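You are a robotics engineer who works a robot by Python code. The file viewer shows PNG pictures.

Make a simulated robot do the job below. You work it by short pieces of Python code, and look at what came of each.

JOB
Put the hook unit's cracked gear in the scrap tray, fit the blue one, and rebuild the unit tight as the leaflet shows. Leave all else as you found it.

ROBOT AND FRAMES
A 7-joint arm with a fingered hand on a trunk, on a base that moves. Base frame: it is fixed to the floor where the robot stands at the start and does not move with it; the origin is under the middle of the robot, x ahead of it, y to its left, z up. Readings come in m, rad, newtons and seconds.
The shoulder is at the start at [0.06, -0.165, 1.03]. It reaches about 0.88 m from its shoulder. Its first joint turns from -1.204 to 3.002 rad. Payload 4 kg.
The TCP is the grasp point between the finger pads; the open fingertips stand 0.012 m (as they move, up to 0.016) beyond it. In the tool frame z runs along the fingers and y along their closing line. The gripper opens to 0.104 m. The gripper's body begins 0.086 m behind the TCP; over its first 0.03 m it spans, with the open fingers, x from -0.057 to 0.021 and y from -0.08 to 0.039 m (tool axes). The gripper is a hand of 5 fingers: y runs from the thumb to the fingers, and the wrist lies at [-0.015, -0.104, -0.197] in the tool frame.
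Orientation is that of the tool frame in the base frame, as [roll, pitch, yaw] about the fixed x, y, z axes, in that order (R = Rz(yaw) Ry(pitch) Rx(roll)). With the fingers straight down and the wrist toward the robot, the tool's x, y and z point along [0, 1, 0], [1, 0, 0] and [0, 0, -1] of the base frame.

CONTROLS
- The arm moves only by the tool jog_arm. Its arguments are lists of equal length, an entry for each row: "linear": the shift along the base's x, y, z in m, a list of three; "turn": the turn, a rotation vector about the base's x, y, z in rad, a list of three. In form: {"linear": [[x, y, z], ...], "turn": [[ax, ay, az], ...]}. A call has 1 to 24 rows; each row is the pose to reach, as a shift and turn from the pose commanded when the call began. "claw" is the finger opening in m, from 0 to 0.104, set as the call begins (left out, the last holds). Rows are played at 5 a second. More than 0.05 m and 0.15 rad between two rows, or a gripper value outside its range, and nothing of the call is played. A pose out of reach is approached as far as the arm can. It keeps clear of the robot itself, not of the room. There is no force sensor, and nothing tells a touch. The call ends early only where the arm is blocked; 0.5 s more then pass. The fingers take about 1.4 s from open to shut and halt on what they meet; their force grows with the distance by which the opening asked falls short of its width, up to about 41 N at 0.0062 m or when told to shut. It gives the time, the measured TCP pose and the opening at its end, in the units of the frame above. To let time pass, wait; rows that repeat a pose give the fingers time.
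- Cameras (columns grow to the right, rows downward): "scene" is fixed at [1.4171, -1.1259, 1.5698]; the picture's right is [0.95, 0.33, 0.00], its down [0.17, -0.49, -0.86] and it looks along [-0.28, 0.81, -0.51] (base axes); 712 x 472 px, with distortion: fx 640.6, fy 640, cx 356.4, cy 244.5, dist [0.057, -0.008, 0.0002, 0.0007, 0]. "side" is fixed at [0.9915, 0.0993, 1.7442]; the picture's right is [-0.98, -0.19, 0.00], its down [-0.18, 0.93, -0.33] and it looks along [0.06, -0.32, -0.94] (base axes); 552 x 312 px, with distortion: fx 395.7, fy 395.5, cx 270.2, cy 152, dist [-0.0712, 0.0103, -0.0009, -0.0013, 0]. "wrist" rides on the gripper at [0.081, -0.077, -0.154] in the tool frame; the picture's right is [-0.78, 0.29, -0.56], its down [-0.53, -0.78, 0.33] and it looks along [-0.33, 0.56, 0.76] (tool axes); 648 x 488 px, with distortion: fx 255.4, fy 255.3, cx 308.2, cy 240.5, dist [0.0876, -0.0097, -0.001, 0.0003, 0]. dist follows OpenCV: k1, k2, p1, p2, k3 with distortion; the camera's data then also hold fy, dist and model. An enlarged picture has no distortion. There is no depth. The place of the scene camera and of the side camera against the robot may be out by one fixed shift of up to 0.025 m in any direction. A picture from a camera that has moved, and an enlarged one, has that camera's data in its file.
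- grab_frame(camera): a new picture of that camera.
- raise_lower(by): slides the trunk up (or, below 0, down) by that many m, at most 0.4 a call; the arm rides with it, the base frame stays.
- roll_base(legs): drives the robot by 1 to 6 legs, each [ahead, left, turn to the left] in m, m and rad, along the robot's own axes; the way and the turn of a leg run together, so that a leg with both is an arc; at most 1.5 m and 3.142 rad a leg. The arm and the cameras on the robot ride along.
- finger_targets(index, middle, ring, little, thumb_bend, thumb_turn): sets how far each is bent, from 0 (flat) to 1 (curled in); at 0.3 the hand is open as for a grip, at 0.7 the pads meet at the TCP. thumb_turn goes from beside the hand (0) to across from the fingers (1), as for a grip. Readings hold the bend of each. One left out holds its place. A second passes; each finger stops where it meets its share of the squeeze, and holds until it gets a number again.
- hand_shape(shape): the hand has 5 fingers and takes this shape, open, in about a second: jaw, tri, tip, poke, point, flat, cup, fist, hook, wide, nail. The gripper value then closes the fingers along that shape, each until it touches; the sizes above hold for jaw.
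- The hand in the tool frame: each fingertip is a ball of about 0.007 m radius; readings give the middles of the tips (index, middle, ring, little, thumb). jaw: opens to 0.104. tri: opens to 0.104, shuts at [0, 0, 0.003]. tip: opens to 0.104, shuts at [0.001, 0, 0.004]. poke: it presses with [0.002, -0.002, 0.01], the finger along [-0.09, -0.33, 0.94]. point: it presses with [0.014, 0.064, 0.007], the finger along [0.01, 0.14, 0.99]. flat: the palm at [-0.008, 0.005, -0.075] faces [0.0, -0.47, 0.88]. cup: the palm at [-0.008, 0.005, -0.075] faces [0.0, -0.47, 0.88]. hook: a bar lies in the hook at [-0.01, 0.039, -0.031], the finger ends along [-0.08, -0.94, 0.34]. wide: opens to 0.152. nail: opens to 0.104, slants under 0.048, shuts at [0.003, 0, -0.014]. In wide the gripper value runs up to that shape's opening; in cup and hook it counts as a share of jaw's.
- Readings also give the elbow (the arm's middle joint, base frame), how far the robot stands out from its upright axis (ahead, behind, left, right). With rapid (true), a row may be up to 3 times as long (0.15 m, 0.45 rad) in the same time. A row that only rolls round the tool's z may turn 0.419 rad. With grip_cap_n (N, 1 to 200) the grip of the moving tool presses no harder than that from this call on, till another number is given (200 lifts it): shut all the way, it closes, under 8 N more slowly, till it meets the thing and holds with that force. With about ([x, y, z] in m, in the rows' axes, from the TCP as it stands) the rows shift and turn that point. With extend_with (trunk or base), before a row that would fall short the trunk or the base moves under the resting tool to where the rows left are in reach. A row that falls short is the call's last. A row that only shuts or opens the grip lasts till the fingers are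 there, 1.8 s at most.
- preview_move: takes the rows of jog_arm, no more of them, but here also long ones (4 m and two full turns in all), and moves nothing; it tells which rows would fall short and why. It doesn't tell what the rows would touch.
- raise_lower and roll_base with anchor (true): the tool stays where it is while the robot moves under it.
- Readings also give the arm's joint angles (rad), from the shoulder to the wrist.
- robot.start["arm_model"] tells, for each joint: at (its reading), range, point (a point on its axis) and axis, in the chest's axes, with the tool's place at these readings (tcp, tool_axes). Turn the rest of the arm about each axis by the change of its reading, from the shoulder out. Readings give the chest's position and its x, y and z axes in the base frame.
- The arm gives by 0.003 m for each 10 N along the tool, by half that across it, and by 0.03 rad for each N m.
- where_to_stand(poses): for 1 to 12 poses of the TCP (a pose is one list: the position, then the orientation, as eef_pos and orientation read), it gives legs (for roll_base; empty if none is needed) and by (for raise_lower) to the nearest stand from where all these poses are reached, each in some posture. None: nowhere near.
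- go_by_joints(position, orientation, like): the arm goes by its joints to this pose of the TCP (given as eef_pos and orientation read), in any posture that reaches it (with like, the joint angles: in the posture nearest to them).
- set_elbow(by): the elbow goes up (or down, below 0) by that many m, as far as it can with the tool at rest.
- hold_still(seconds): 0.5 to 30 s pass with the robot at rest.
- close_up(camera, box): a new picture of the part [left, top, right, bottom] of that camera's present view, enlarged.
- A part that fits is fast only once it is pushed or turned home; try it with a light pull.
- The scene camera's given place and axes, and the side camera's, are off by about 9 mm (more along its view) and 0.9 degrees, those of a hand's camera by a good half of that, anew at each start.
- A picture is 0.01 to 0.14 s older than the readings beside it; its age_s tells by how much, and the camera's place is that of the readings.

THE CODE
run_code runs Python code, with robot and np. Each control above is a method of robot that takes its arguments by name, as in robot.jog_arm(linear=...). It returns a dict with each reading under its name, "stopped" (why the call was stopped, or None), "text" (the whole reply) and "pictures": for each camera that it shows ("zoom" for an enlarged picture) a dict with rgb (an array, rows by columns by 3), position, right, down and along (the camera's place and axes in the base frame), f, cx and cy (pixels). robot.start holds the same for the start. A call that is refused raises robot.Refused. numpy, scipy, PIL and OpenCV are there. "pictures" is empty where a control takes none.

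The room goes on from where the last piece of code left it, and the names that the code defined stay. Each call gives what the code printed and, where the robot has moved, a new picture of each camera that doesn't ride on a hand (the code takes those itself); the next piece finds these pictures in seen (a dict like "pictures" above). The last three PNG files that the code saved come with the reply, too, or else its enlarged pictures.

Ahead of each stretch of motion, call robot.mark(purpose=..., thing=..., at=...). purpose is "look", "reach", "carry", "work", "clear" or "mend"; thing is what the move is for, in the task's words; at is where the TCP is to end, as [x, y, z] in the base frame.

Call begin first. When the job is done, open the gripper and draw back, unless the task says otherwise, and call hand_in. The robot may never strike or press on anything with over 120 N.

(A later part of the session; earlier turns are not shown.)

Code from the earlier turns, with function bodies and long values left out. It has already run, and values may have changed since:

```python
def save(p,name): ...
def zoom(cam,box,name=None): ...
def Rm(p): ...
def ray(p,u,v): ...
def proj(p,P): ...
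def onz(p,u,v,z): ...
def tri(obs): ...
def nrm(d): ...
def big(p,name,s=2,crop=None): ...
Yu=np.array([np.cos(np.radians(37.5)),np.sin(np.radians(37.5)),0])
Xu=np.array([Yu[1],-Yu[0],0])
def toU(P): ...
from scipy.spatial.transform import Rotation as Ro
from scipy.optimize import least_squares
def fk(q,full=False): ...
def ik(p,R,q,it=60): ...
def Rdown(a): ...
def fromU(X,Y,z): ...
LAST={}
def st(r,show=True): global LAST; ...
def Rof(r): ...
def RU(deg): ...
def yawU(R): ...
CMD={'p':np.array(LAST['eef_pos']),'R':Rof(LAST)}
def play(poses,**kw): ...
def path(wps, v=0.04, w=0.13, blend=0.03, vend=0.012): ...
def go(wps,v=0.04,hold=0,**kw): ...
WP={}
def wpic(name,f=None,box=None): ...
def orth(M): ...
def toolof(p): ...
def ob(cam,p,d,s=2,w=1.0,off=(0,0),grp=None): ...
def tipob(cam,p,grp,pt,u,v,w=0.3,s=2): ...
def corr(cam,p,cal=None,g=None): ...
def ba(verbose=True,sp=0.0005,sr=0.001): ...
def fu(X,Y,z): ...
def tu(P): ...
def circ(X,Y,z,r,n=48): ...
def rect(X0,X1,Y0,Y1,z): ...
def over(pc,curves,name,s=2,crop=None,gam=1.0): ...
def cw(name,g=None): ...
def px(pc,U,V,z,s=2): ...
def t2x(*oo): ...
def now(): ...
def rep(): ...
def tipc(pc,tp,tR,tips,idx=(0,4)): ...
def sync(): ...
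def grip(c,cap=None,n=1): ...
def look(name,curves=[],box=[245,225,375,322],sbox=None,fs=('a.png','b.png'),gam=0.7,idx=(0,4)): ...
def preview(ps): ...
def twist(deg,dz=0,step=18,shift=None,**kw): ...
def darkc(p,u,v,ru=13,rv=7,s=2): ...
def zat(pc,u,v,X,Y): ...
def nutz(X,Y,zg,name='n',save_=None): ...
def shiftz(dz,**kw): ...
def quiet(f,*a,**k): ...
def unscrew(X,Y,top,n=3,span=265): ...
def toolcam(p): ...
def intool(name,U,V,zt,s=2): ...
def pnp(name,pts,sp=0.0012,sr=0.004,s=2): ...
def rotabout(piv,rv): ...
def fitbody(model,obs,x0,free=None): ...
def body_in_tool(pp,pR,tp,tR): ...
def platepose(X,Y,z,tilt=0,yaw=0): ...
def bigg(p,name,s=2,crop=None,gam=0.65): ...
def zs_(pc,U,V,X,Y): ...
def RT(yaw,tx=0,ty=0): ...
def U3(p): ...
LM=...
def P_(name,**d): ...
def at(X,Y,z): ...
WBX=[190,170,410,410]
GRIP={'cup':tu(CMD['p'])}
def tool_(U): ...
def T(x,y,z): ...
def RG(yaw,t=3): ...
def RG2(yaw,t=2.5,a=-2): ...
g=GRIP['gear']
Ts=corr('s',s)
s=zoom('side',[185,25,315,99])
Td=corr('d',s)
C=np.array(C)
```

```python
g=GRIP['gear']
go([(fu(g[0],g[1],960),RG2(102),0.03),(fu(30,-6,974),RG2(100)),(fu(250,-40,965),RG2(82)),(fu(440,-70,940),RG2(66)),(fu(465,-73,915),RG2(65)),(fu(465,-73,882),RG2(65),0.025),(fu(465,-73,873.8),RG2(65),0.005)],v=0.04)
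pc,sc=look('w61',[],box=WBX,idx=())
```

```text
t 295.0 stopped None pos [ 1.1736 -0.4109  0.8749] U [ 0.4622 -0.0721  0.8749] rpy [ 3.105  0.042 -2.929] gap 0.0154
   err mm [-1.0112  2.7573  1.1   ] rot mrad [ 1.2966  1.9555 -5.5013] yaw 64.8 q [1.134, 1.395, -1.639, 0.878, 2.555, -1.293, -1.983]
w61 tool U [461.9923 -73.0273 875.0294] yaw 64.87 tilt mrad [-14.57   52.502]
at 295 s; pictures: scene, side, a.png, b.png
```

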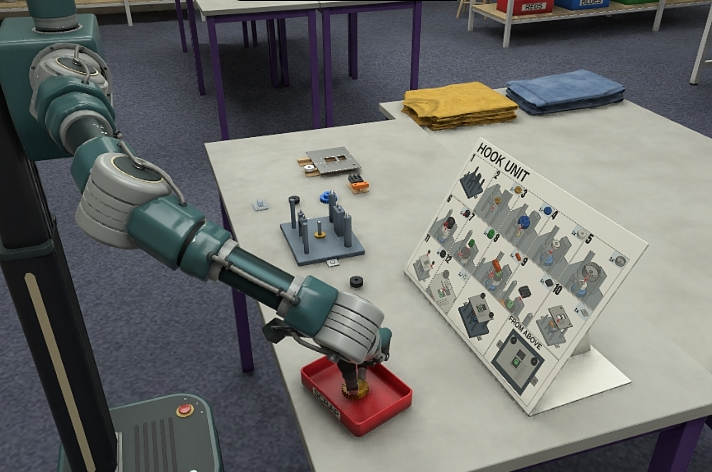

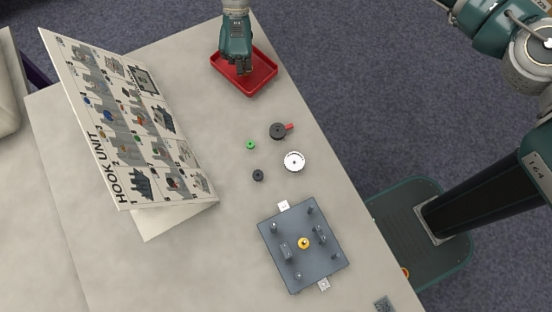

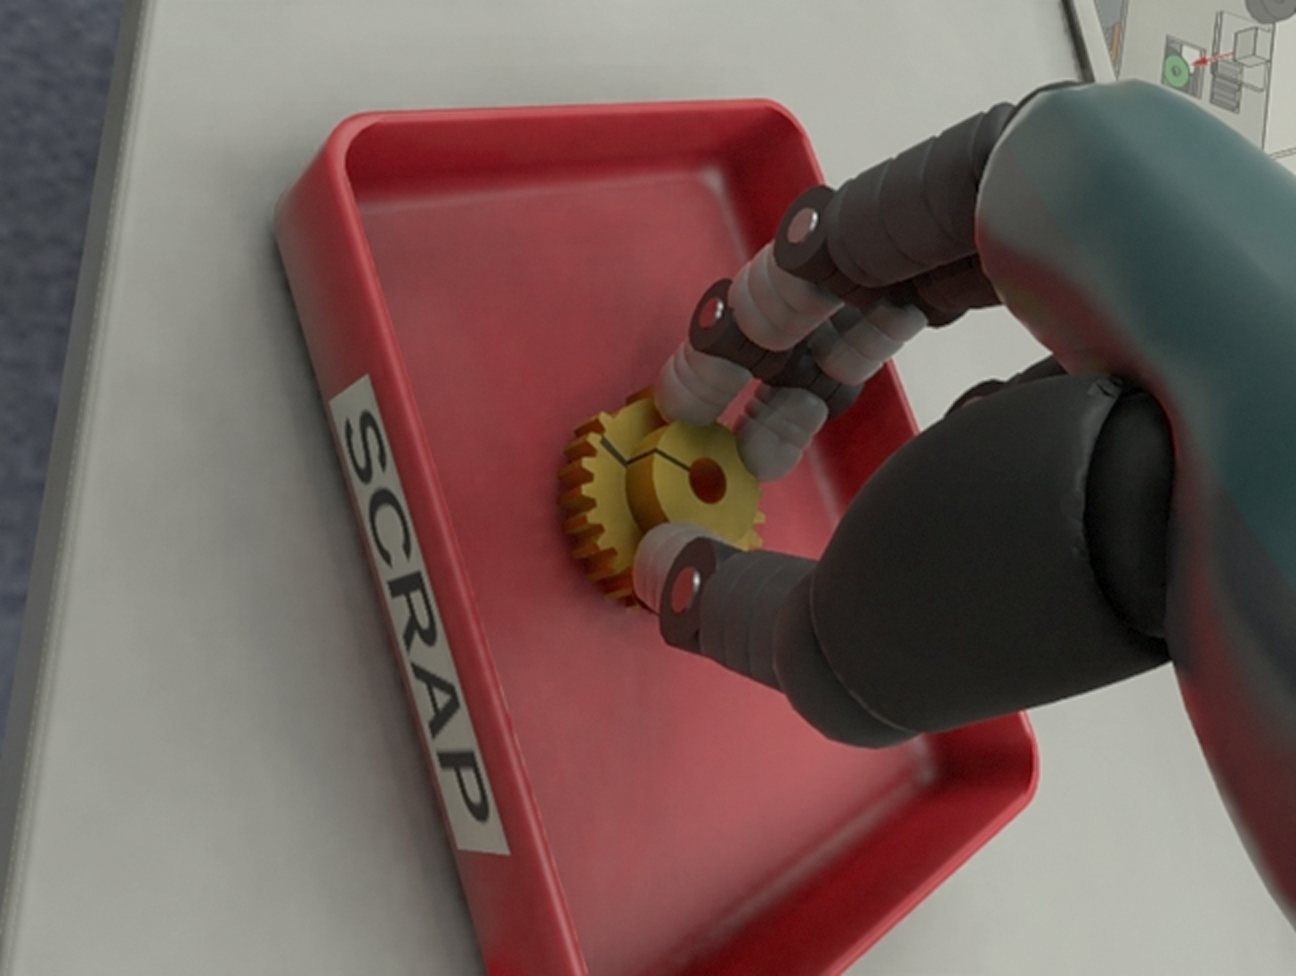

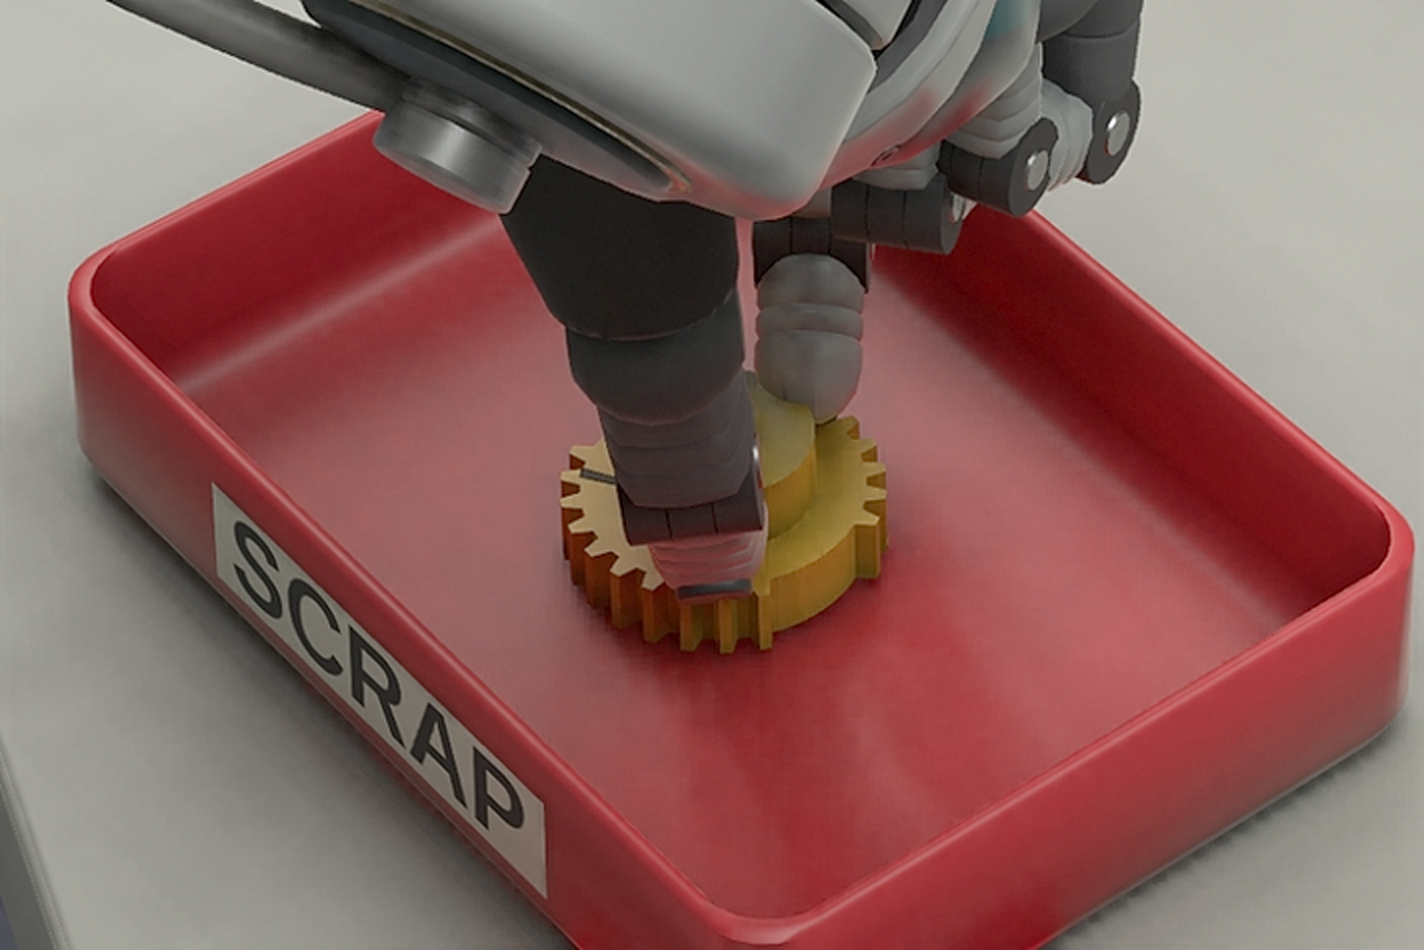

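```python
s=zoom('scene',[290,205,350,245]);SHs=corr('s',s);over(SHs,[circ(-0.7,0.6,900,3),circ(-0.7,0.6,868.5,12),circ(-0.7,0.6,885,4)],'c.png',gam=0.7)
s=zoom('side',[260,214,352,266]);SHd=corr('d',s)
robot.mark(purpose='clear',thing='cracked gear',at=[float(a) for a in fu(465,-73,915)])
grip(0.034)
robot.mark(purpose='reach',thing='blue gear',at=[float(a) for a in fu(-182.5,72.4,871.5)])
go([(fu(465,-73,905),RG2(65),0.025),(fu(430,-66,940),RG2(67)),(fu(150,-10,972),RG2(85)),(fu(-100,50,972),RG2(100)),(fu(-170,70,945),RG2(102)),(fu(-180,72.4,915),RG2(102)),(fu(-180,72.4,888),RG2(102),0.02)],v=0.048)
pc,sc=look('w62',[circ(-182.5,72.4,868.7,12),circ(-182.5,72.4,868.7,4.5),circ(-182.5,72.4,858.7,20.5)],box=WBX,idx=(0,1,4))
```

```text
t 296.5 stopped None pos [ 1.1733 -0.4112  0.8724] U [ 0.4623 -0.0725  0.8724] rpy [ 3.105  0.042 -2.929] gap 0.0358
   err mm [-1.3112  2.4573 -1.4   ] rot mrad [ 1.2966  1.9555 -5.5013] yaw 64.8 q [1.129, 1.393, -1.641, 0.878, 2.559, -1.292, -1.986]
   tips [  8.7  23.8   3.6  -8.7  24.1   4.7 -25.2  -7.2 -57.1 -36.3  -9.6 -62.4  -0.1 -27.    2.9]
t 300.8 stopped None pos [0.8964 0.1872 0.8876] U [-0.1811  0.0721  0.8876] rpy [ 3.105  0.045 -2.284] gap 0.0348
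   err mm [-0.9137  0.6305 -0.4   ] rot mrad [ 2.1345  0.3864 -6.2706] yaw 101.7 q [1.333, 0.379, -1.651, 1.29, 1.995, -0.923, -1.122]
w62 tool U [-182.6896   71.0594  886.6998] yaw 101.75 tilt mrad [-45.0761  35.8717]
at 301 s; pictures: scene, side, c.png, a.png, b.png
```

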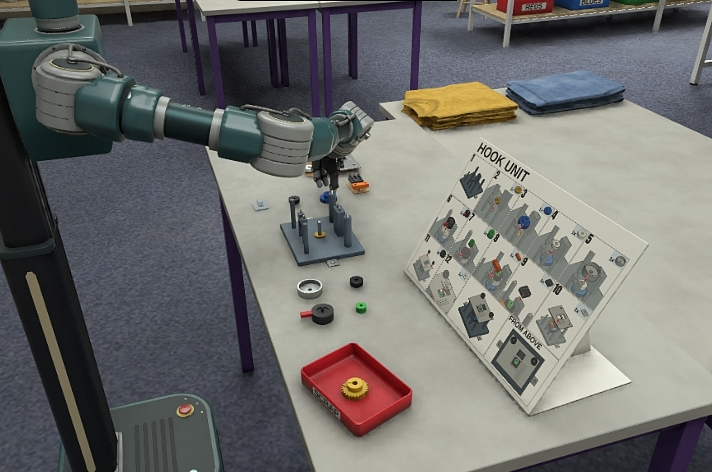

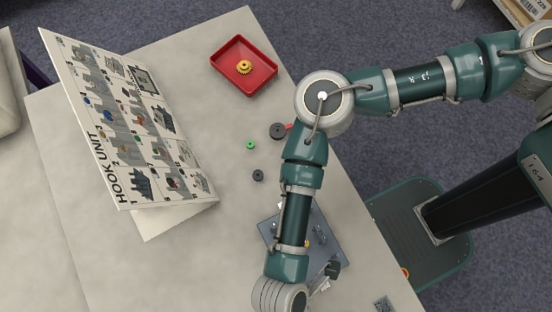

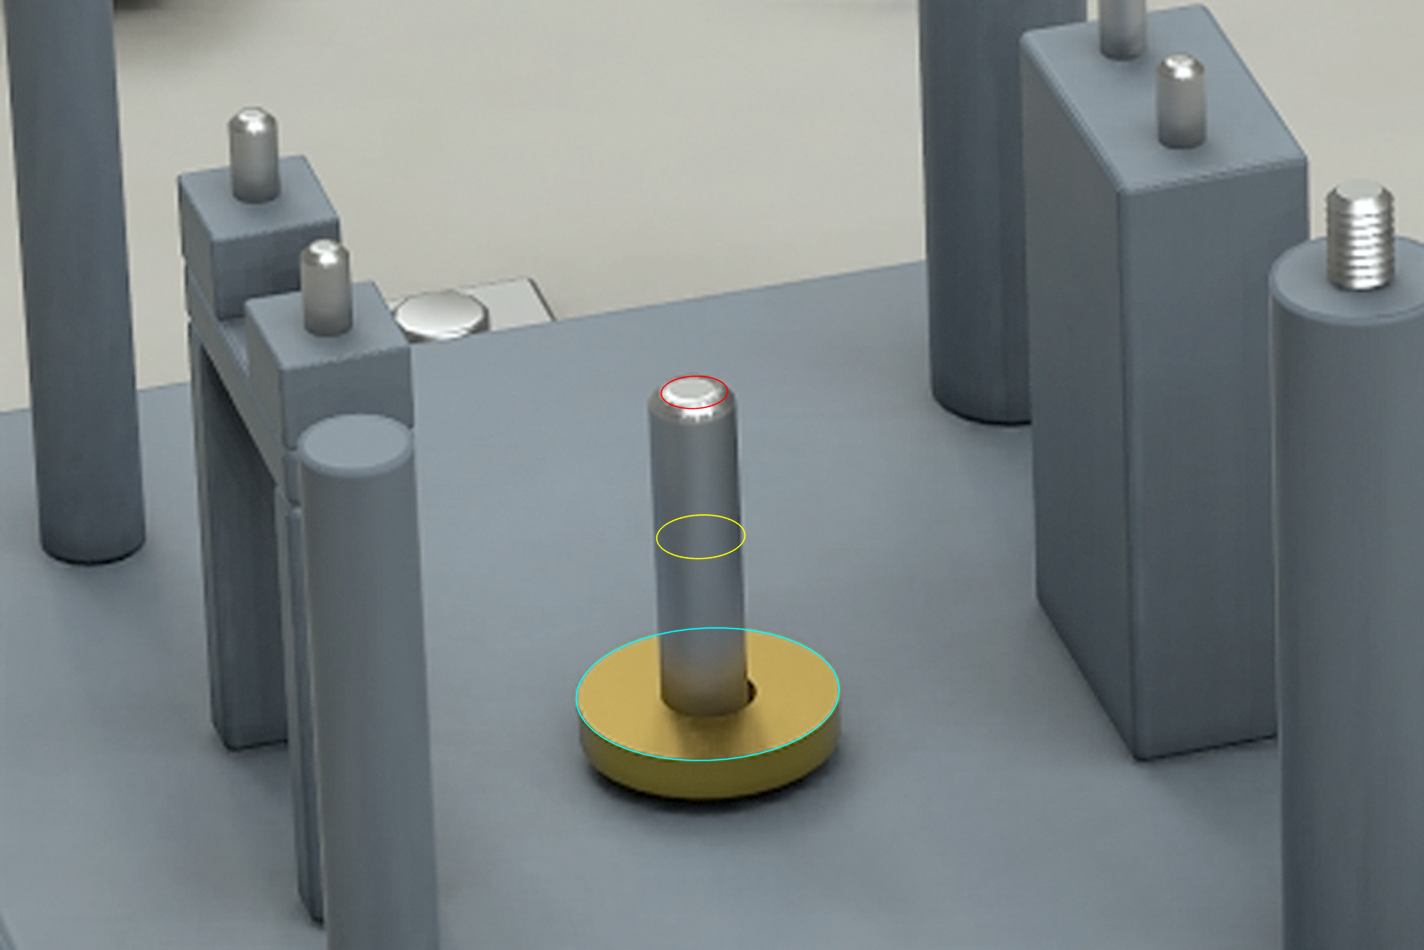

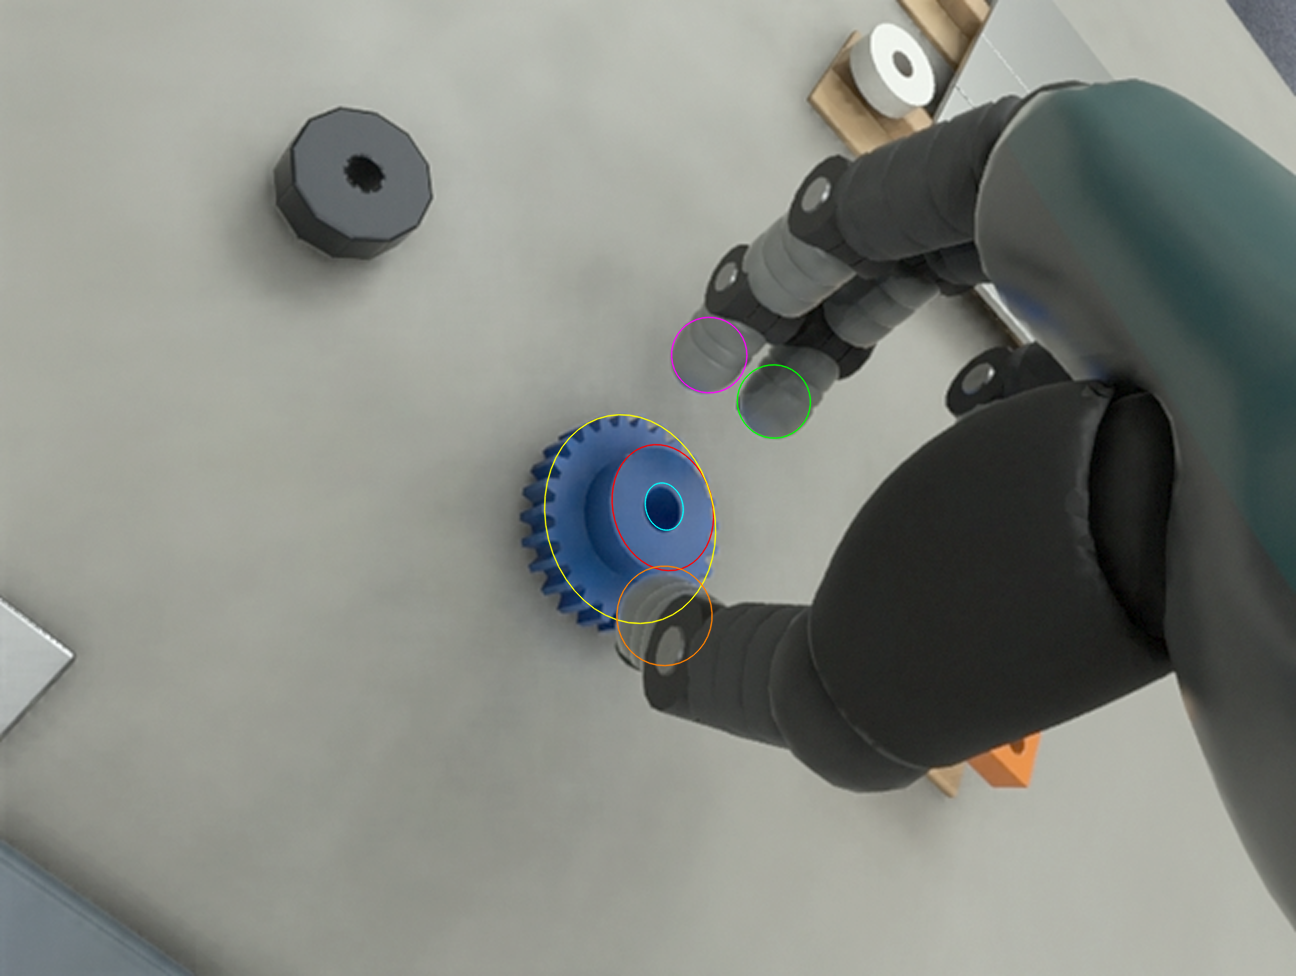

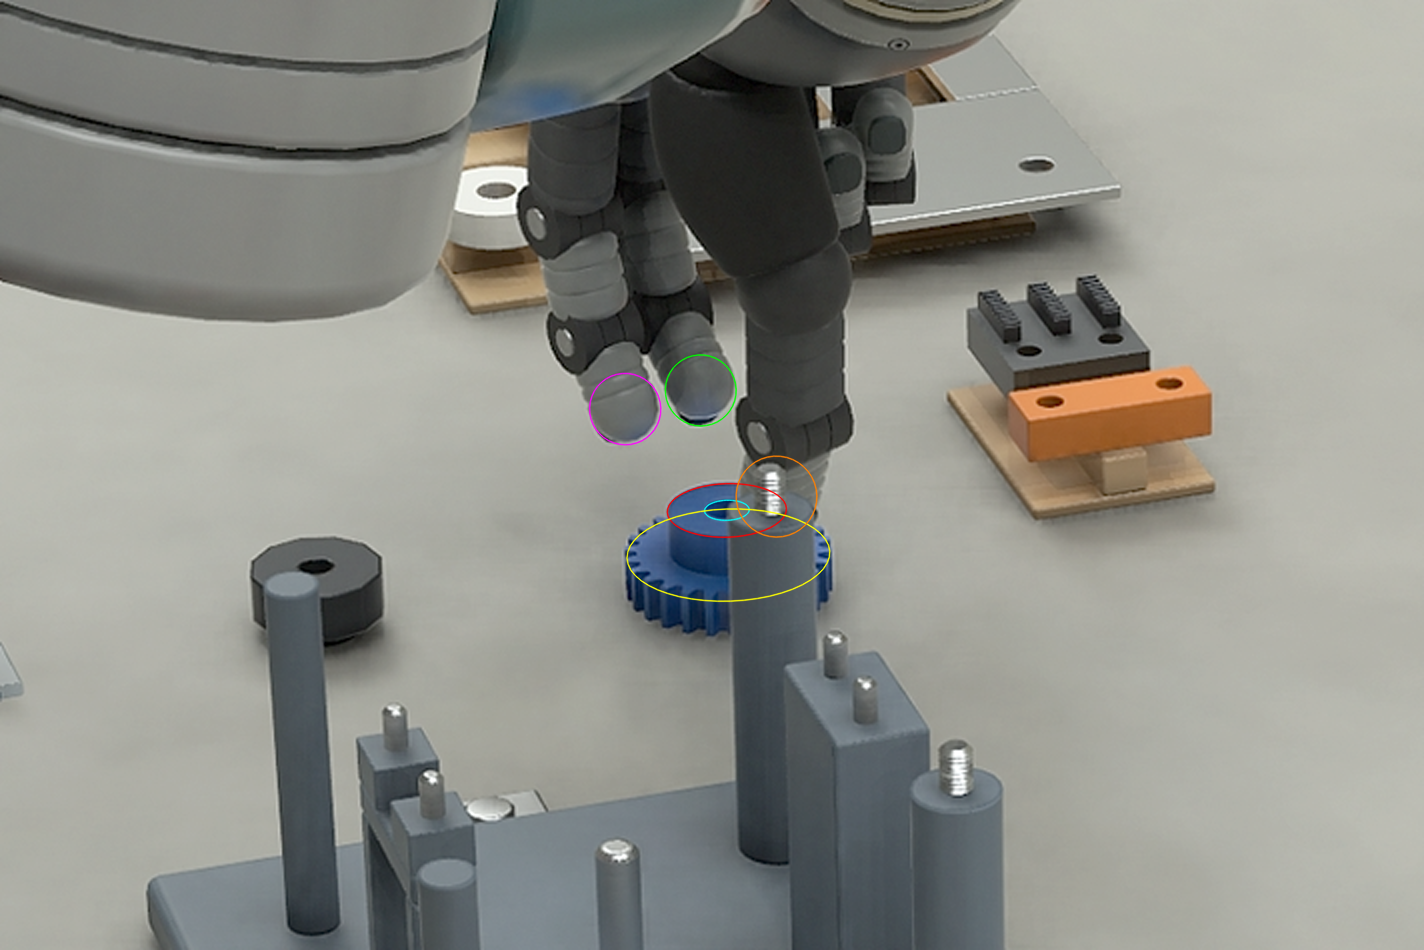

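```python
def uv1(a): return np.array([(a[0]+.5)/2-.5,(a[1]+.5)/2-.5])
def solve2(name,sc,fixed,pairs,sr=0.003,sp=0.002):
    # fixed: [(P,(U,V))] seen by wrist; pairs: [((Uw,Vw),(Us,Vs))] same point in wrist and fixed camera
    p=WP[name]
    def f(g):
        pc=corr('w',p,g=g);r=[]
        for P,a in fixed: r+=list((proj(pc,P)[0]-uv1(a))/0.6)
        for a,b in pairs:
            d1=ray(pc,*uv1(a));d2=ray(sc,*uv1(b));n=np.cross(d1,d2);n/=np.linalg.norm(n);r.append((sc['position']-pc['position'])@n/0.0003)
        return np.r_[r,g[:3]/sp,g[3:]/sr]
    s=least_squares(f,np.zeros(6),x_scale=0.001);g=s.x;tp,tR=toolof(p);tp=tp+g[:3];tR=Ro.from_rotvec(g[3:]).as_matrix()@tR
    print(name,'tool',tu(tp),'vs cmd',tu(tp)-tu(CMD['p']),'yaw',round(yawU(tR),2),'tilt',np.round(np.array([tR[:,2]@Xu,tR[:,2]@Yu])*1000,1),'res',np.round(s.fun[:-6],1))
    return tp,tR,corr('w',p,g=g)
sc=corr('s',WP['w62s'])
G=px(sc,726,510,868.7);N=px(sc,316,566,864.9);S_=px(sc,495,190,869.5);print(G,N,S_)
tp,tR,pc=solve2('w62',sc,[(fu(*G),(664,508)),(fu(*N),(364,174)),(fu(*S_),(903,64))],[((817,193),(535,222)),((726,276),(565,342)),((670,648),(759,436))])
for a,b in [((817,193),(535,222)),((726,276),(565,342)),((670,648),(759,436))]:
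    U,e=t2x((pc,*a),(sc,*b));print(U,tR.T@(fu(*U)-tp)*1000)
sc9=corr('s',WP['w59s'])
tp9,tR9,pc9=solve2('w59',sc9,[(LM[k],v) for k,v in dict(postFL=(836,24),postFR=(477,514),gpL=(753,208),gpR=(679,318),shaft=(756,466)).items()],[((803,227),(335,90)),((689,595),(747,510))])
for a,b in [((803,227),(335,90)),((689,595),(747,510))]:
    U,e=t2x((pc9,*a),(sc9,*b));print(U,tR9.T@(fu(*U)-tp9)*1000)
H=px(pc9,707,483,886.8);print('hub',H,tR9.T@(fu(*H)-tp9)*1000)
```

```text
[-182.4206   72.2975  868.7   ] [-193.0748  -10.1602  864.9   ] [-347.0623   67.6357  869.5   ]
w62 tool [-183.3121   71.0761  887.0553] vs cmd [-3.3121 -1.3239 -0.9447] yaw 101.74 tilt [-47.1  32.2] res [-2.5  0.8  1.8 -0.5 -0.1 -1.2 -0.5  0.7  1. ]
[-213.2122   43.3225  923.2895] [ 19.638   36.3299 -35.6606]
[-209.3498   47.2031  897.8796] [ 17.664   30.7559 -10.3492]
[-145.0941   69.1321  902.9583] [  8.9586 -36.3638 -17.7402]
w59 tool [  0.3523   0.3846 890.2215] vs cmd [180.3523 -72.0154   2.2215] yaw 102.12 tilt [-47.6  32. ] res [-0.6 -1.2 -0.1 -0.5  0.6  1.1  0.7  1.   1.1  0.4 -0.7 -2.3]
[-24.3285 -25.3643 923.5657] [ 18.6494  30.8422 -32.9384]
[ 29.6149  -2.4867 904.843 ] [  8.2921 -27.4025 -16.0834]
hub [ -0.0759   0.1578 886.8   ] [0.2739 0.3294 3.429 ]
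at 301 s; pictures: none, as the robot has not moved
```

```python
OFF=tp-CMD['p']
go([(at(-181.8,72.3,872.0),RG2(102))],v=0.008)
pc,sc=look('w63',[circ(*G,12),circ(*G,4.5)],box=WBX,idx=())
```

```text
t 301.5 stopped None pos [0.8992 0.1883 0.8714] U [-0.1802  0.0749  0.8714] rpy [ 3.105  0.045 -2.284] gap 0.0348
   err mm [-0.0052  2.1851 -1.5447] rot mrad [ 2.1345  0.3864 -6.2706] yaw 101.7 q [1.304, 0.367, -1.644, 1.253, 1.99, -0.922, -1.155]
w63 tool U [-181.1951   73.4128  873.9838] yaw 101.79 tilt mrad [-44.8535  34.5161]
at 302 s; pictures: scene, side, a.png, b.png
```

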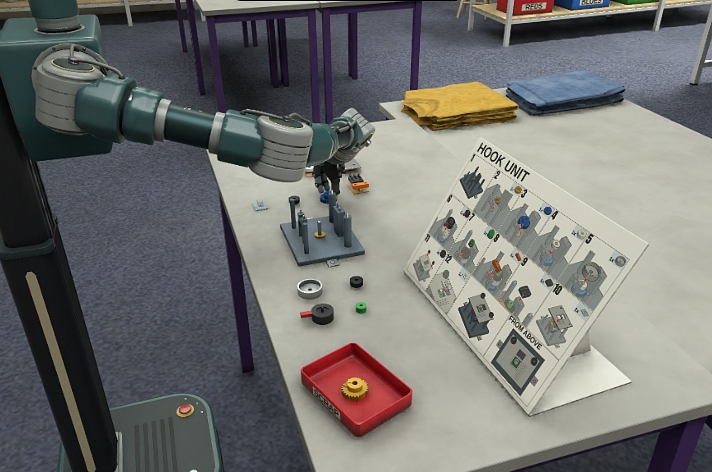

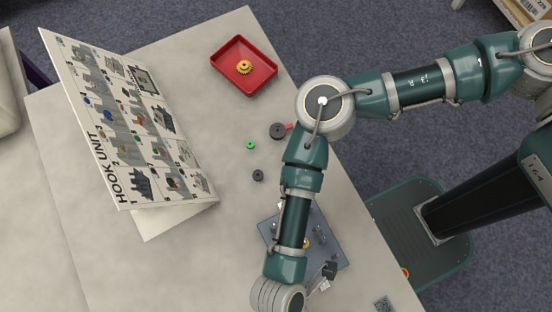

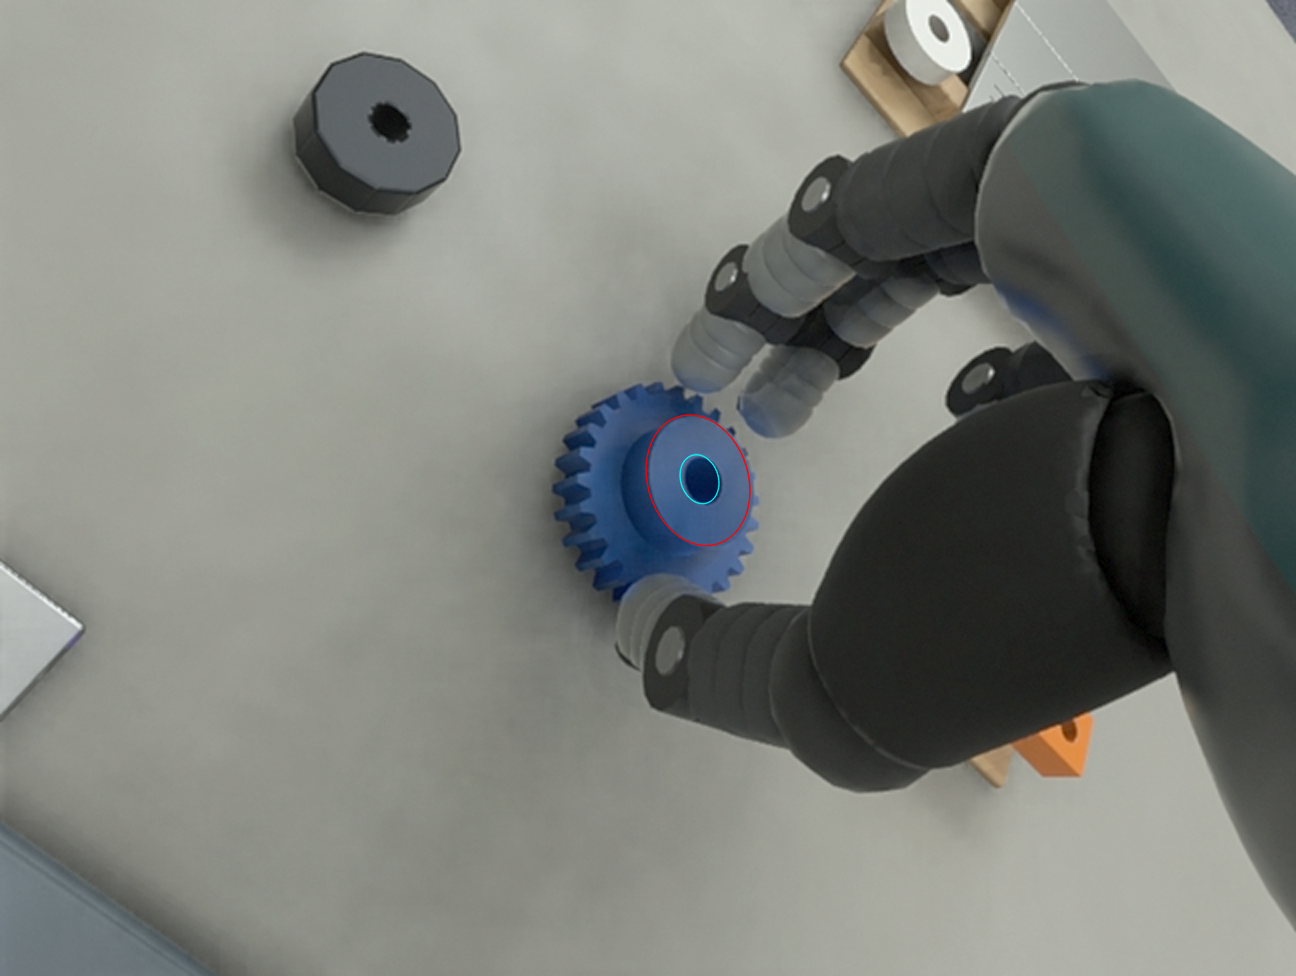

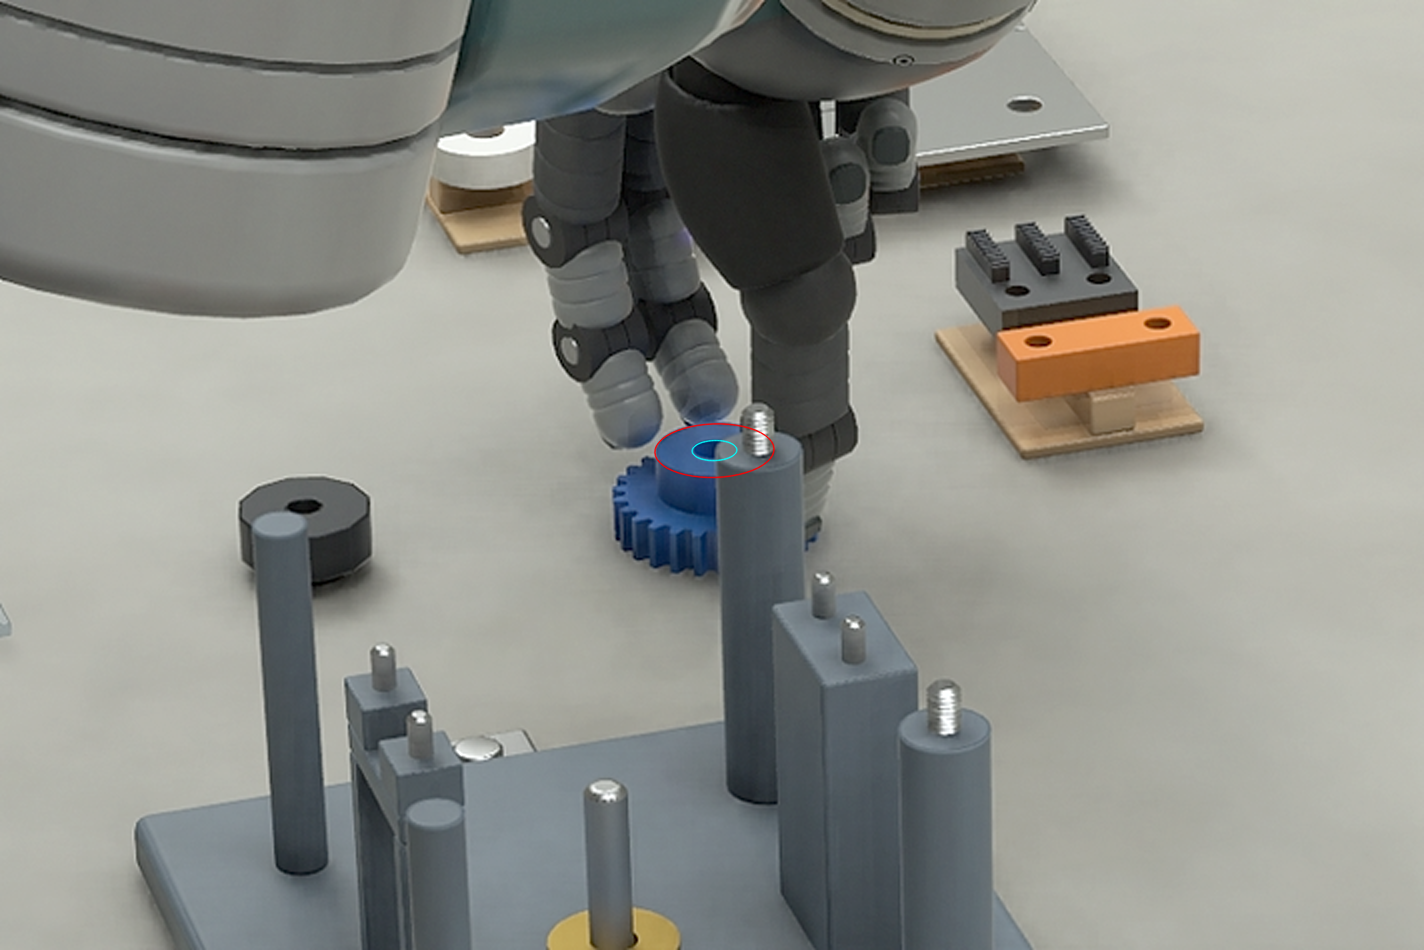

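```python
tp,tR,pc=solve2('w63',sc,[(fu(*G),(701,480)),(fu(*N),(390,122)),(fu(*S_),(939,28))],[((817,193),(541,232)),((726,276),(569,349))])
d=np.array([-181.9,72.3,872.0])-tu(tp);print(d)
assert np.abs(d).max()<2.5
if np.abs(d).max()>0.45: play([(fu(*(tu(CMD['p'])+d)),CMD['R'])])
grip(0.0,cap=7)
pc,sc=look('w64',[circ(*G,12),circ(*G,4.5)],box=WBX,idx=())
```

```text
w63 tool [-182.5811   73.8759  872.1445] vs cmd [-4.0932  0.252  -0.8001] yaw 101.82 tilt [-45.3  34.4] res [-0.4  0.4  0.7  0.1 -0.1 -0.4 -0.4 -0.2]
[ 0.6811 -1.5759 -0.1445]
t 302.1 stopped None pos [0.8976 0.1873 0.8726] U [-0.1804  0.0731  0.8726] rpy [ 3.105  0.044 -2.284] gap 0.0348
   err mm [-0.7695  2.6848 -0.2001] rot mrad [ 1.3762  1.0383 -6.2715] yaw 101.7 q [1.304, 0.374, -1.644, 1.264, 1.988, -0.92, -1.15]
t 303.6 stopped None pos [0.8973 0.1876 0.8727] U [-0.1808  0.073   0.8727] rpy [ 3.104  0.044 -2.285] gap 0.0156
   err mm [-1.0695  2.9848 -0.1001] rot mrad [ 2.0283  1.7949 -7.2277] yaw 101.7 q [1.306, 0.374, -1.644, 1.264, 1.988, -0.92, -1.15]
   tips [  8.1  12.    4.1  -8.7  13.5   4.  -25.3  -6.8 -60.3 -35.4  -8.8 -66.    0.1 -18.4   2.9]
w64 tool U [-179.3233   70.9502  873.2641] yaw 101.89 tilt mrad [-45.737   35.8676]
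at 304 s; pictures: scene, side, a.png, b.png
```

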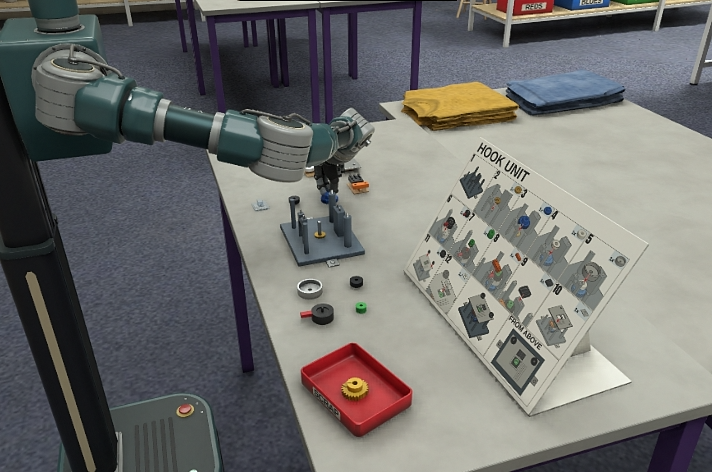

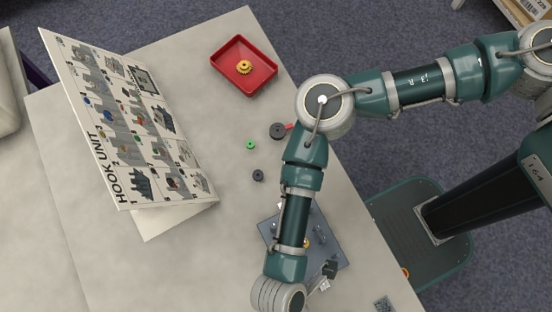

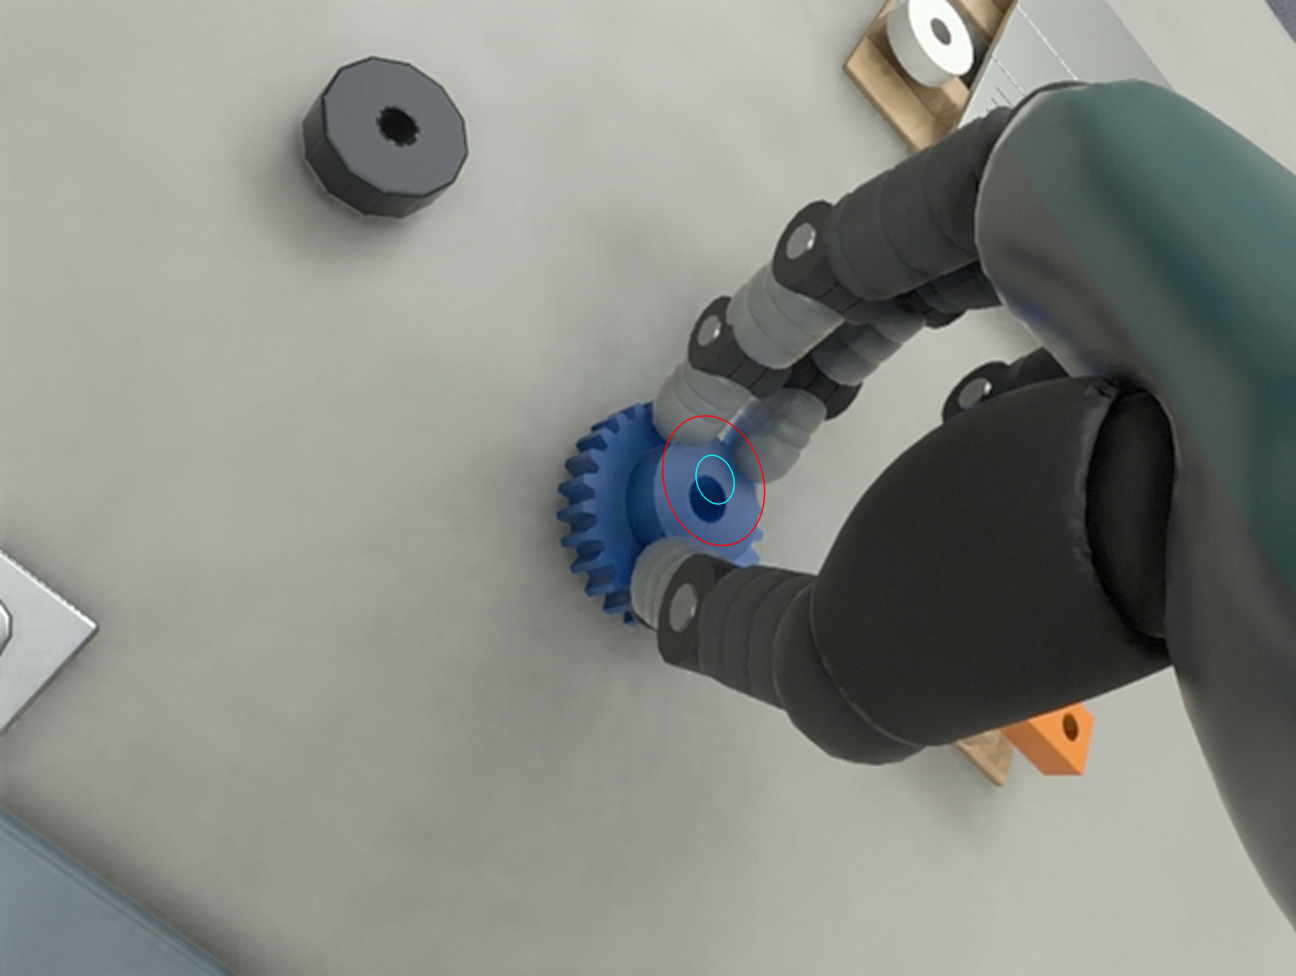

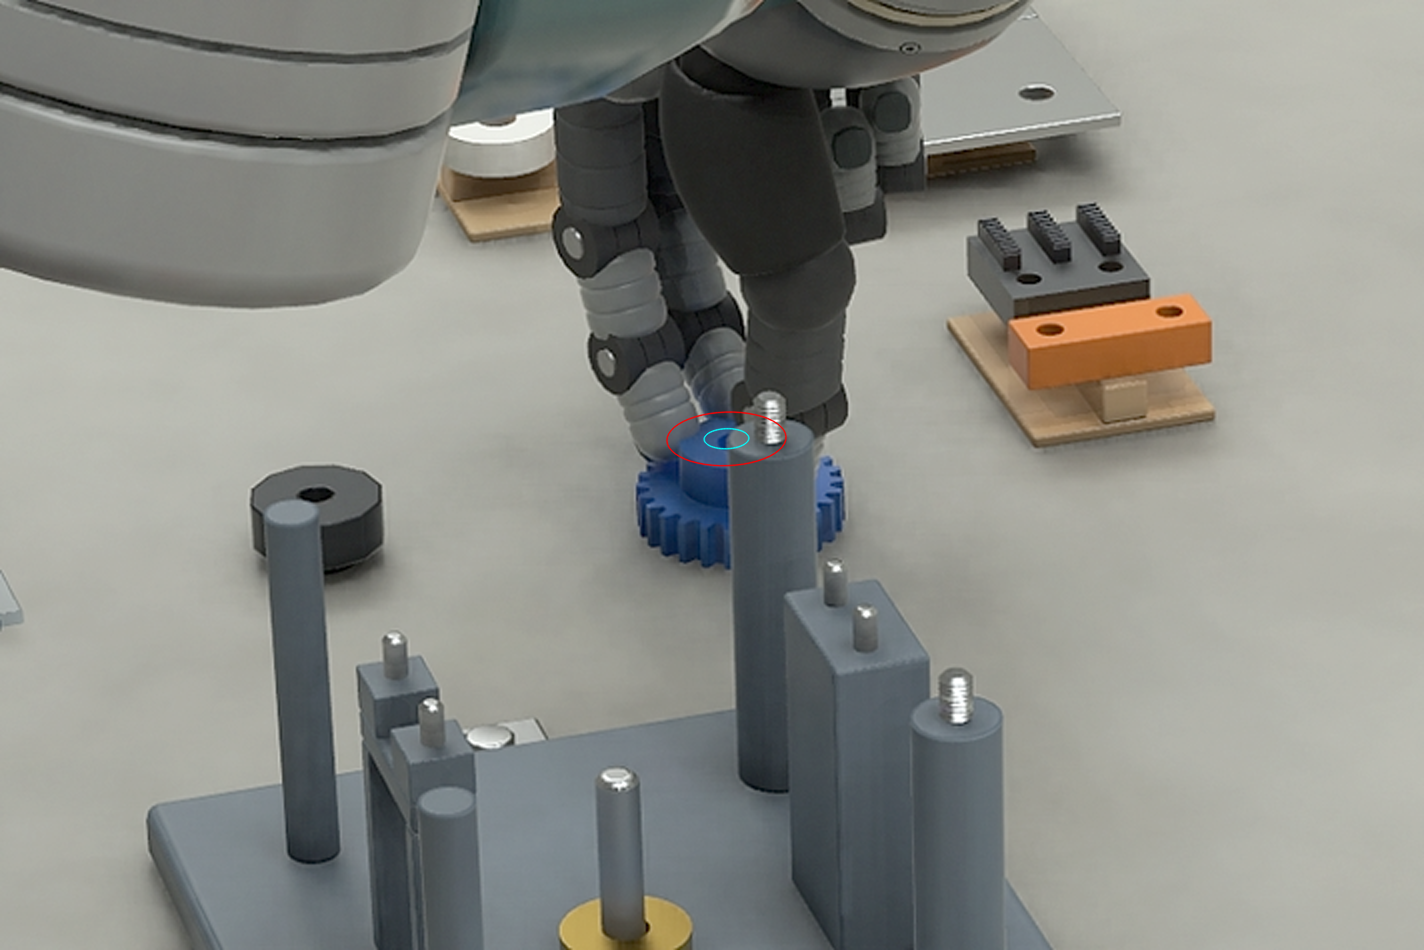

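```python
robot.mark(purpose='carry',thing='blue gear',at=[float(a) for a in fu(-2,-1,890)])
g=tu(CMD['p'])
go([(fu(g[0],g[1],885),RG2(102),0.012),(fu(g[0]+3,g[1]-2,945),RG2(102)),(fu(-140,50,976),RG2(102)),(fu(-20,5,976),RG2(102)),(fu(0,-1.2,958),RG2(102)),(fu(0,-1.2,927),RG2(102),0.015)],v=0.04)
pc,sc=look('w65',[],box=WBX,sbox=[290,200,350,240],idx=())
print(np.array(LAST['fingertips'])*1000)
```

```text
t 306.6 stopped None pos [ 0.9471 -0.      0.9281] U [-0.0017 -0.0017  0.9281] rpy [ 3.104  0.044 -2.285] gap 0.0156
   err mm [-1.4    1.039  1.1  ] rot mrad [ 2.0283  1.7949 -7.2277] yaw 101.7 q [1.349, 0.932, -1.607, 1.728, 2.03, -1.019, -1.223]
w65 tool U [ -2.7154  -2.4218 929.0632] yaw 101.86 tilt mrad [-46.5825  36.0795]
[[  9.3  10.6   4.2]
 [ -8.7  13.4   4.3]
 [-24.4  -3.7 -65.9]
 [-36.9  -5.1 -69.8]
 [  0.  -17.6   2.9]]
at 307 s; pictures: scene, side, a.png, b.png
```

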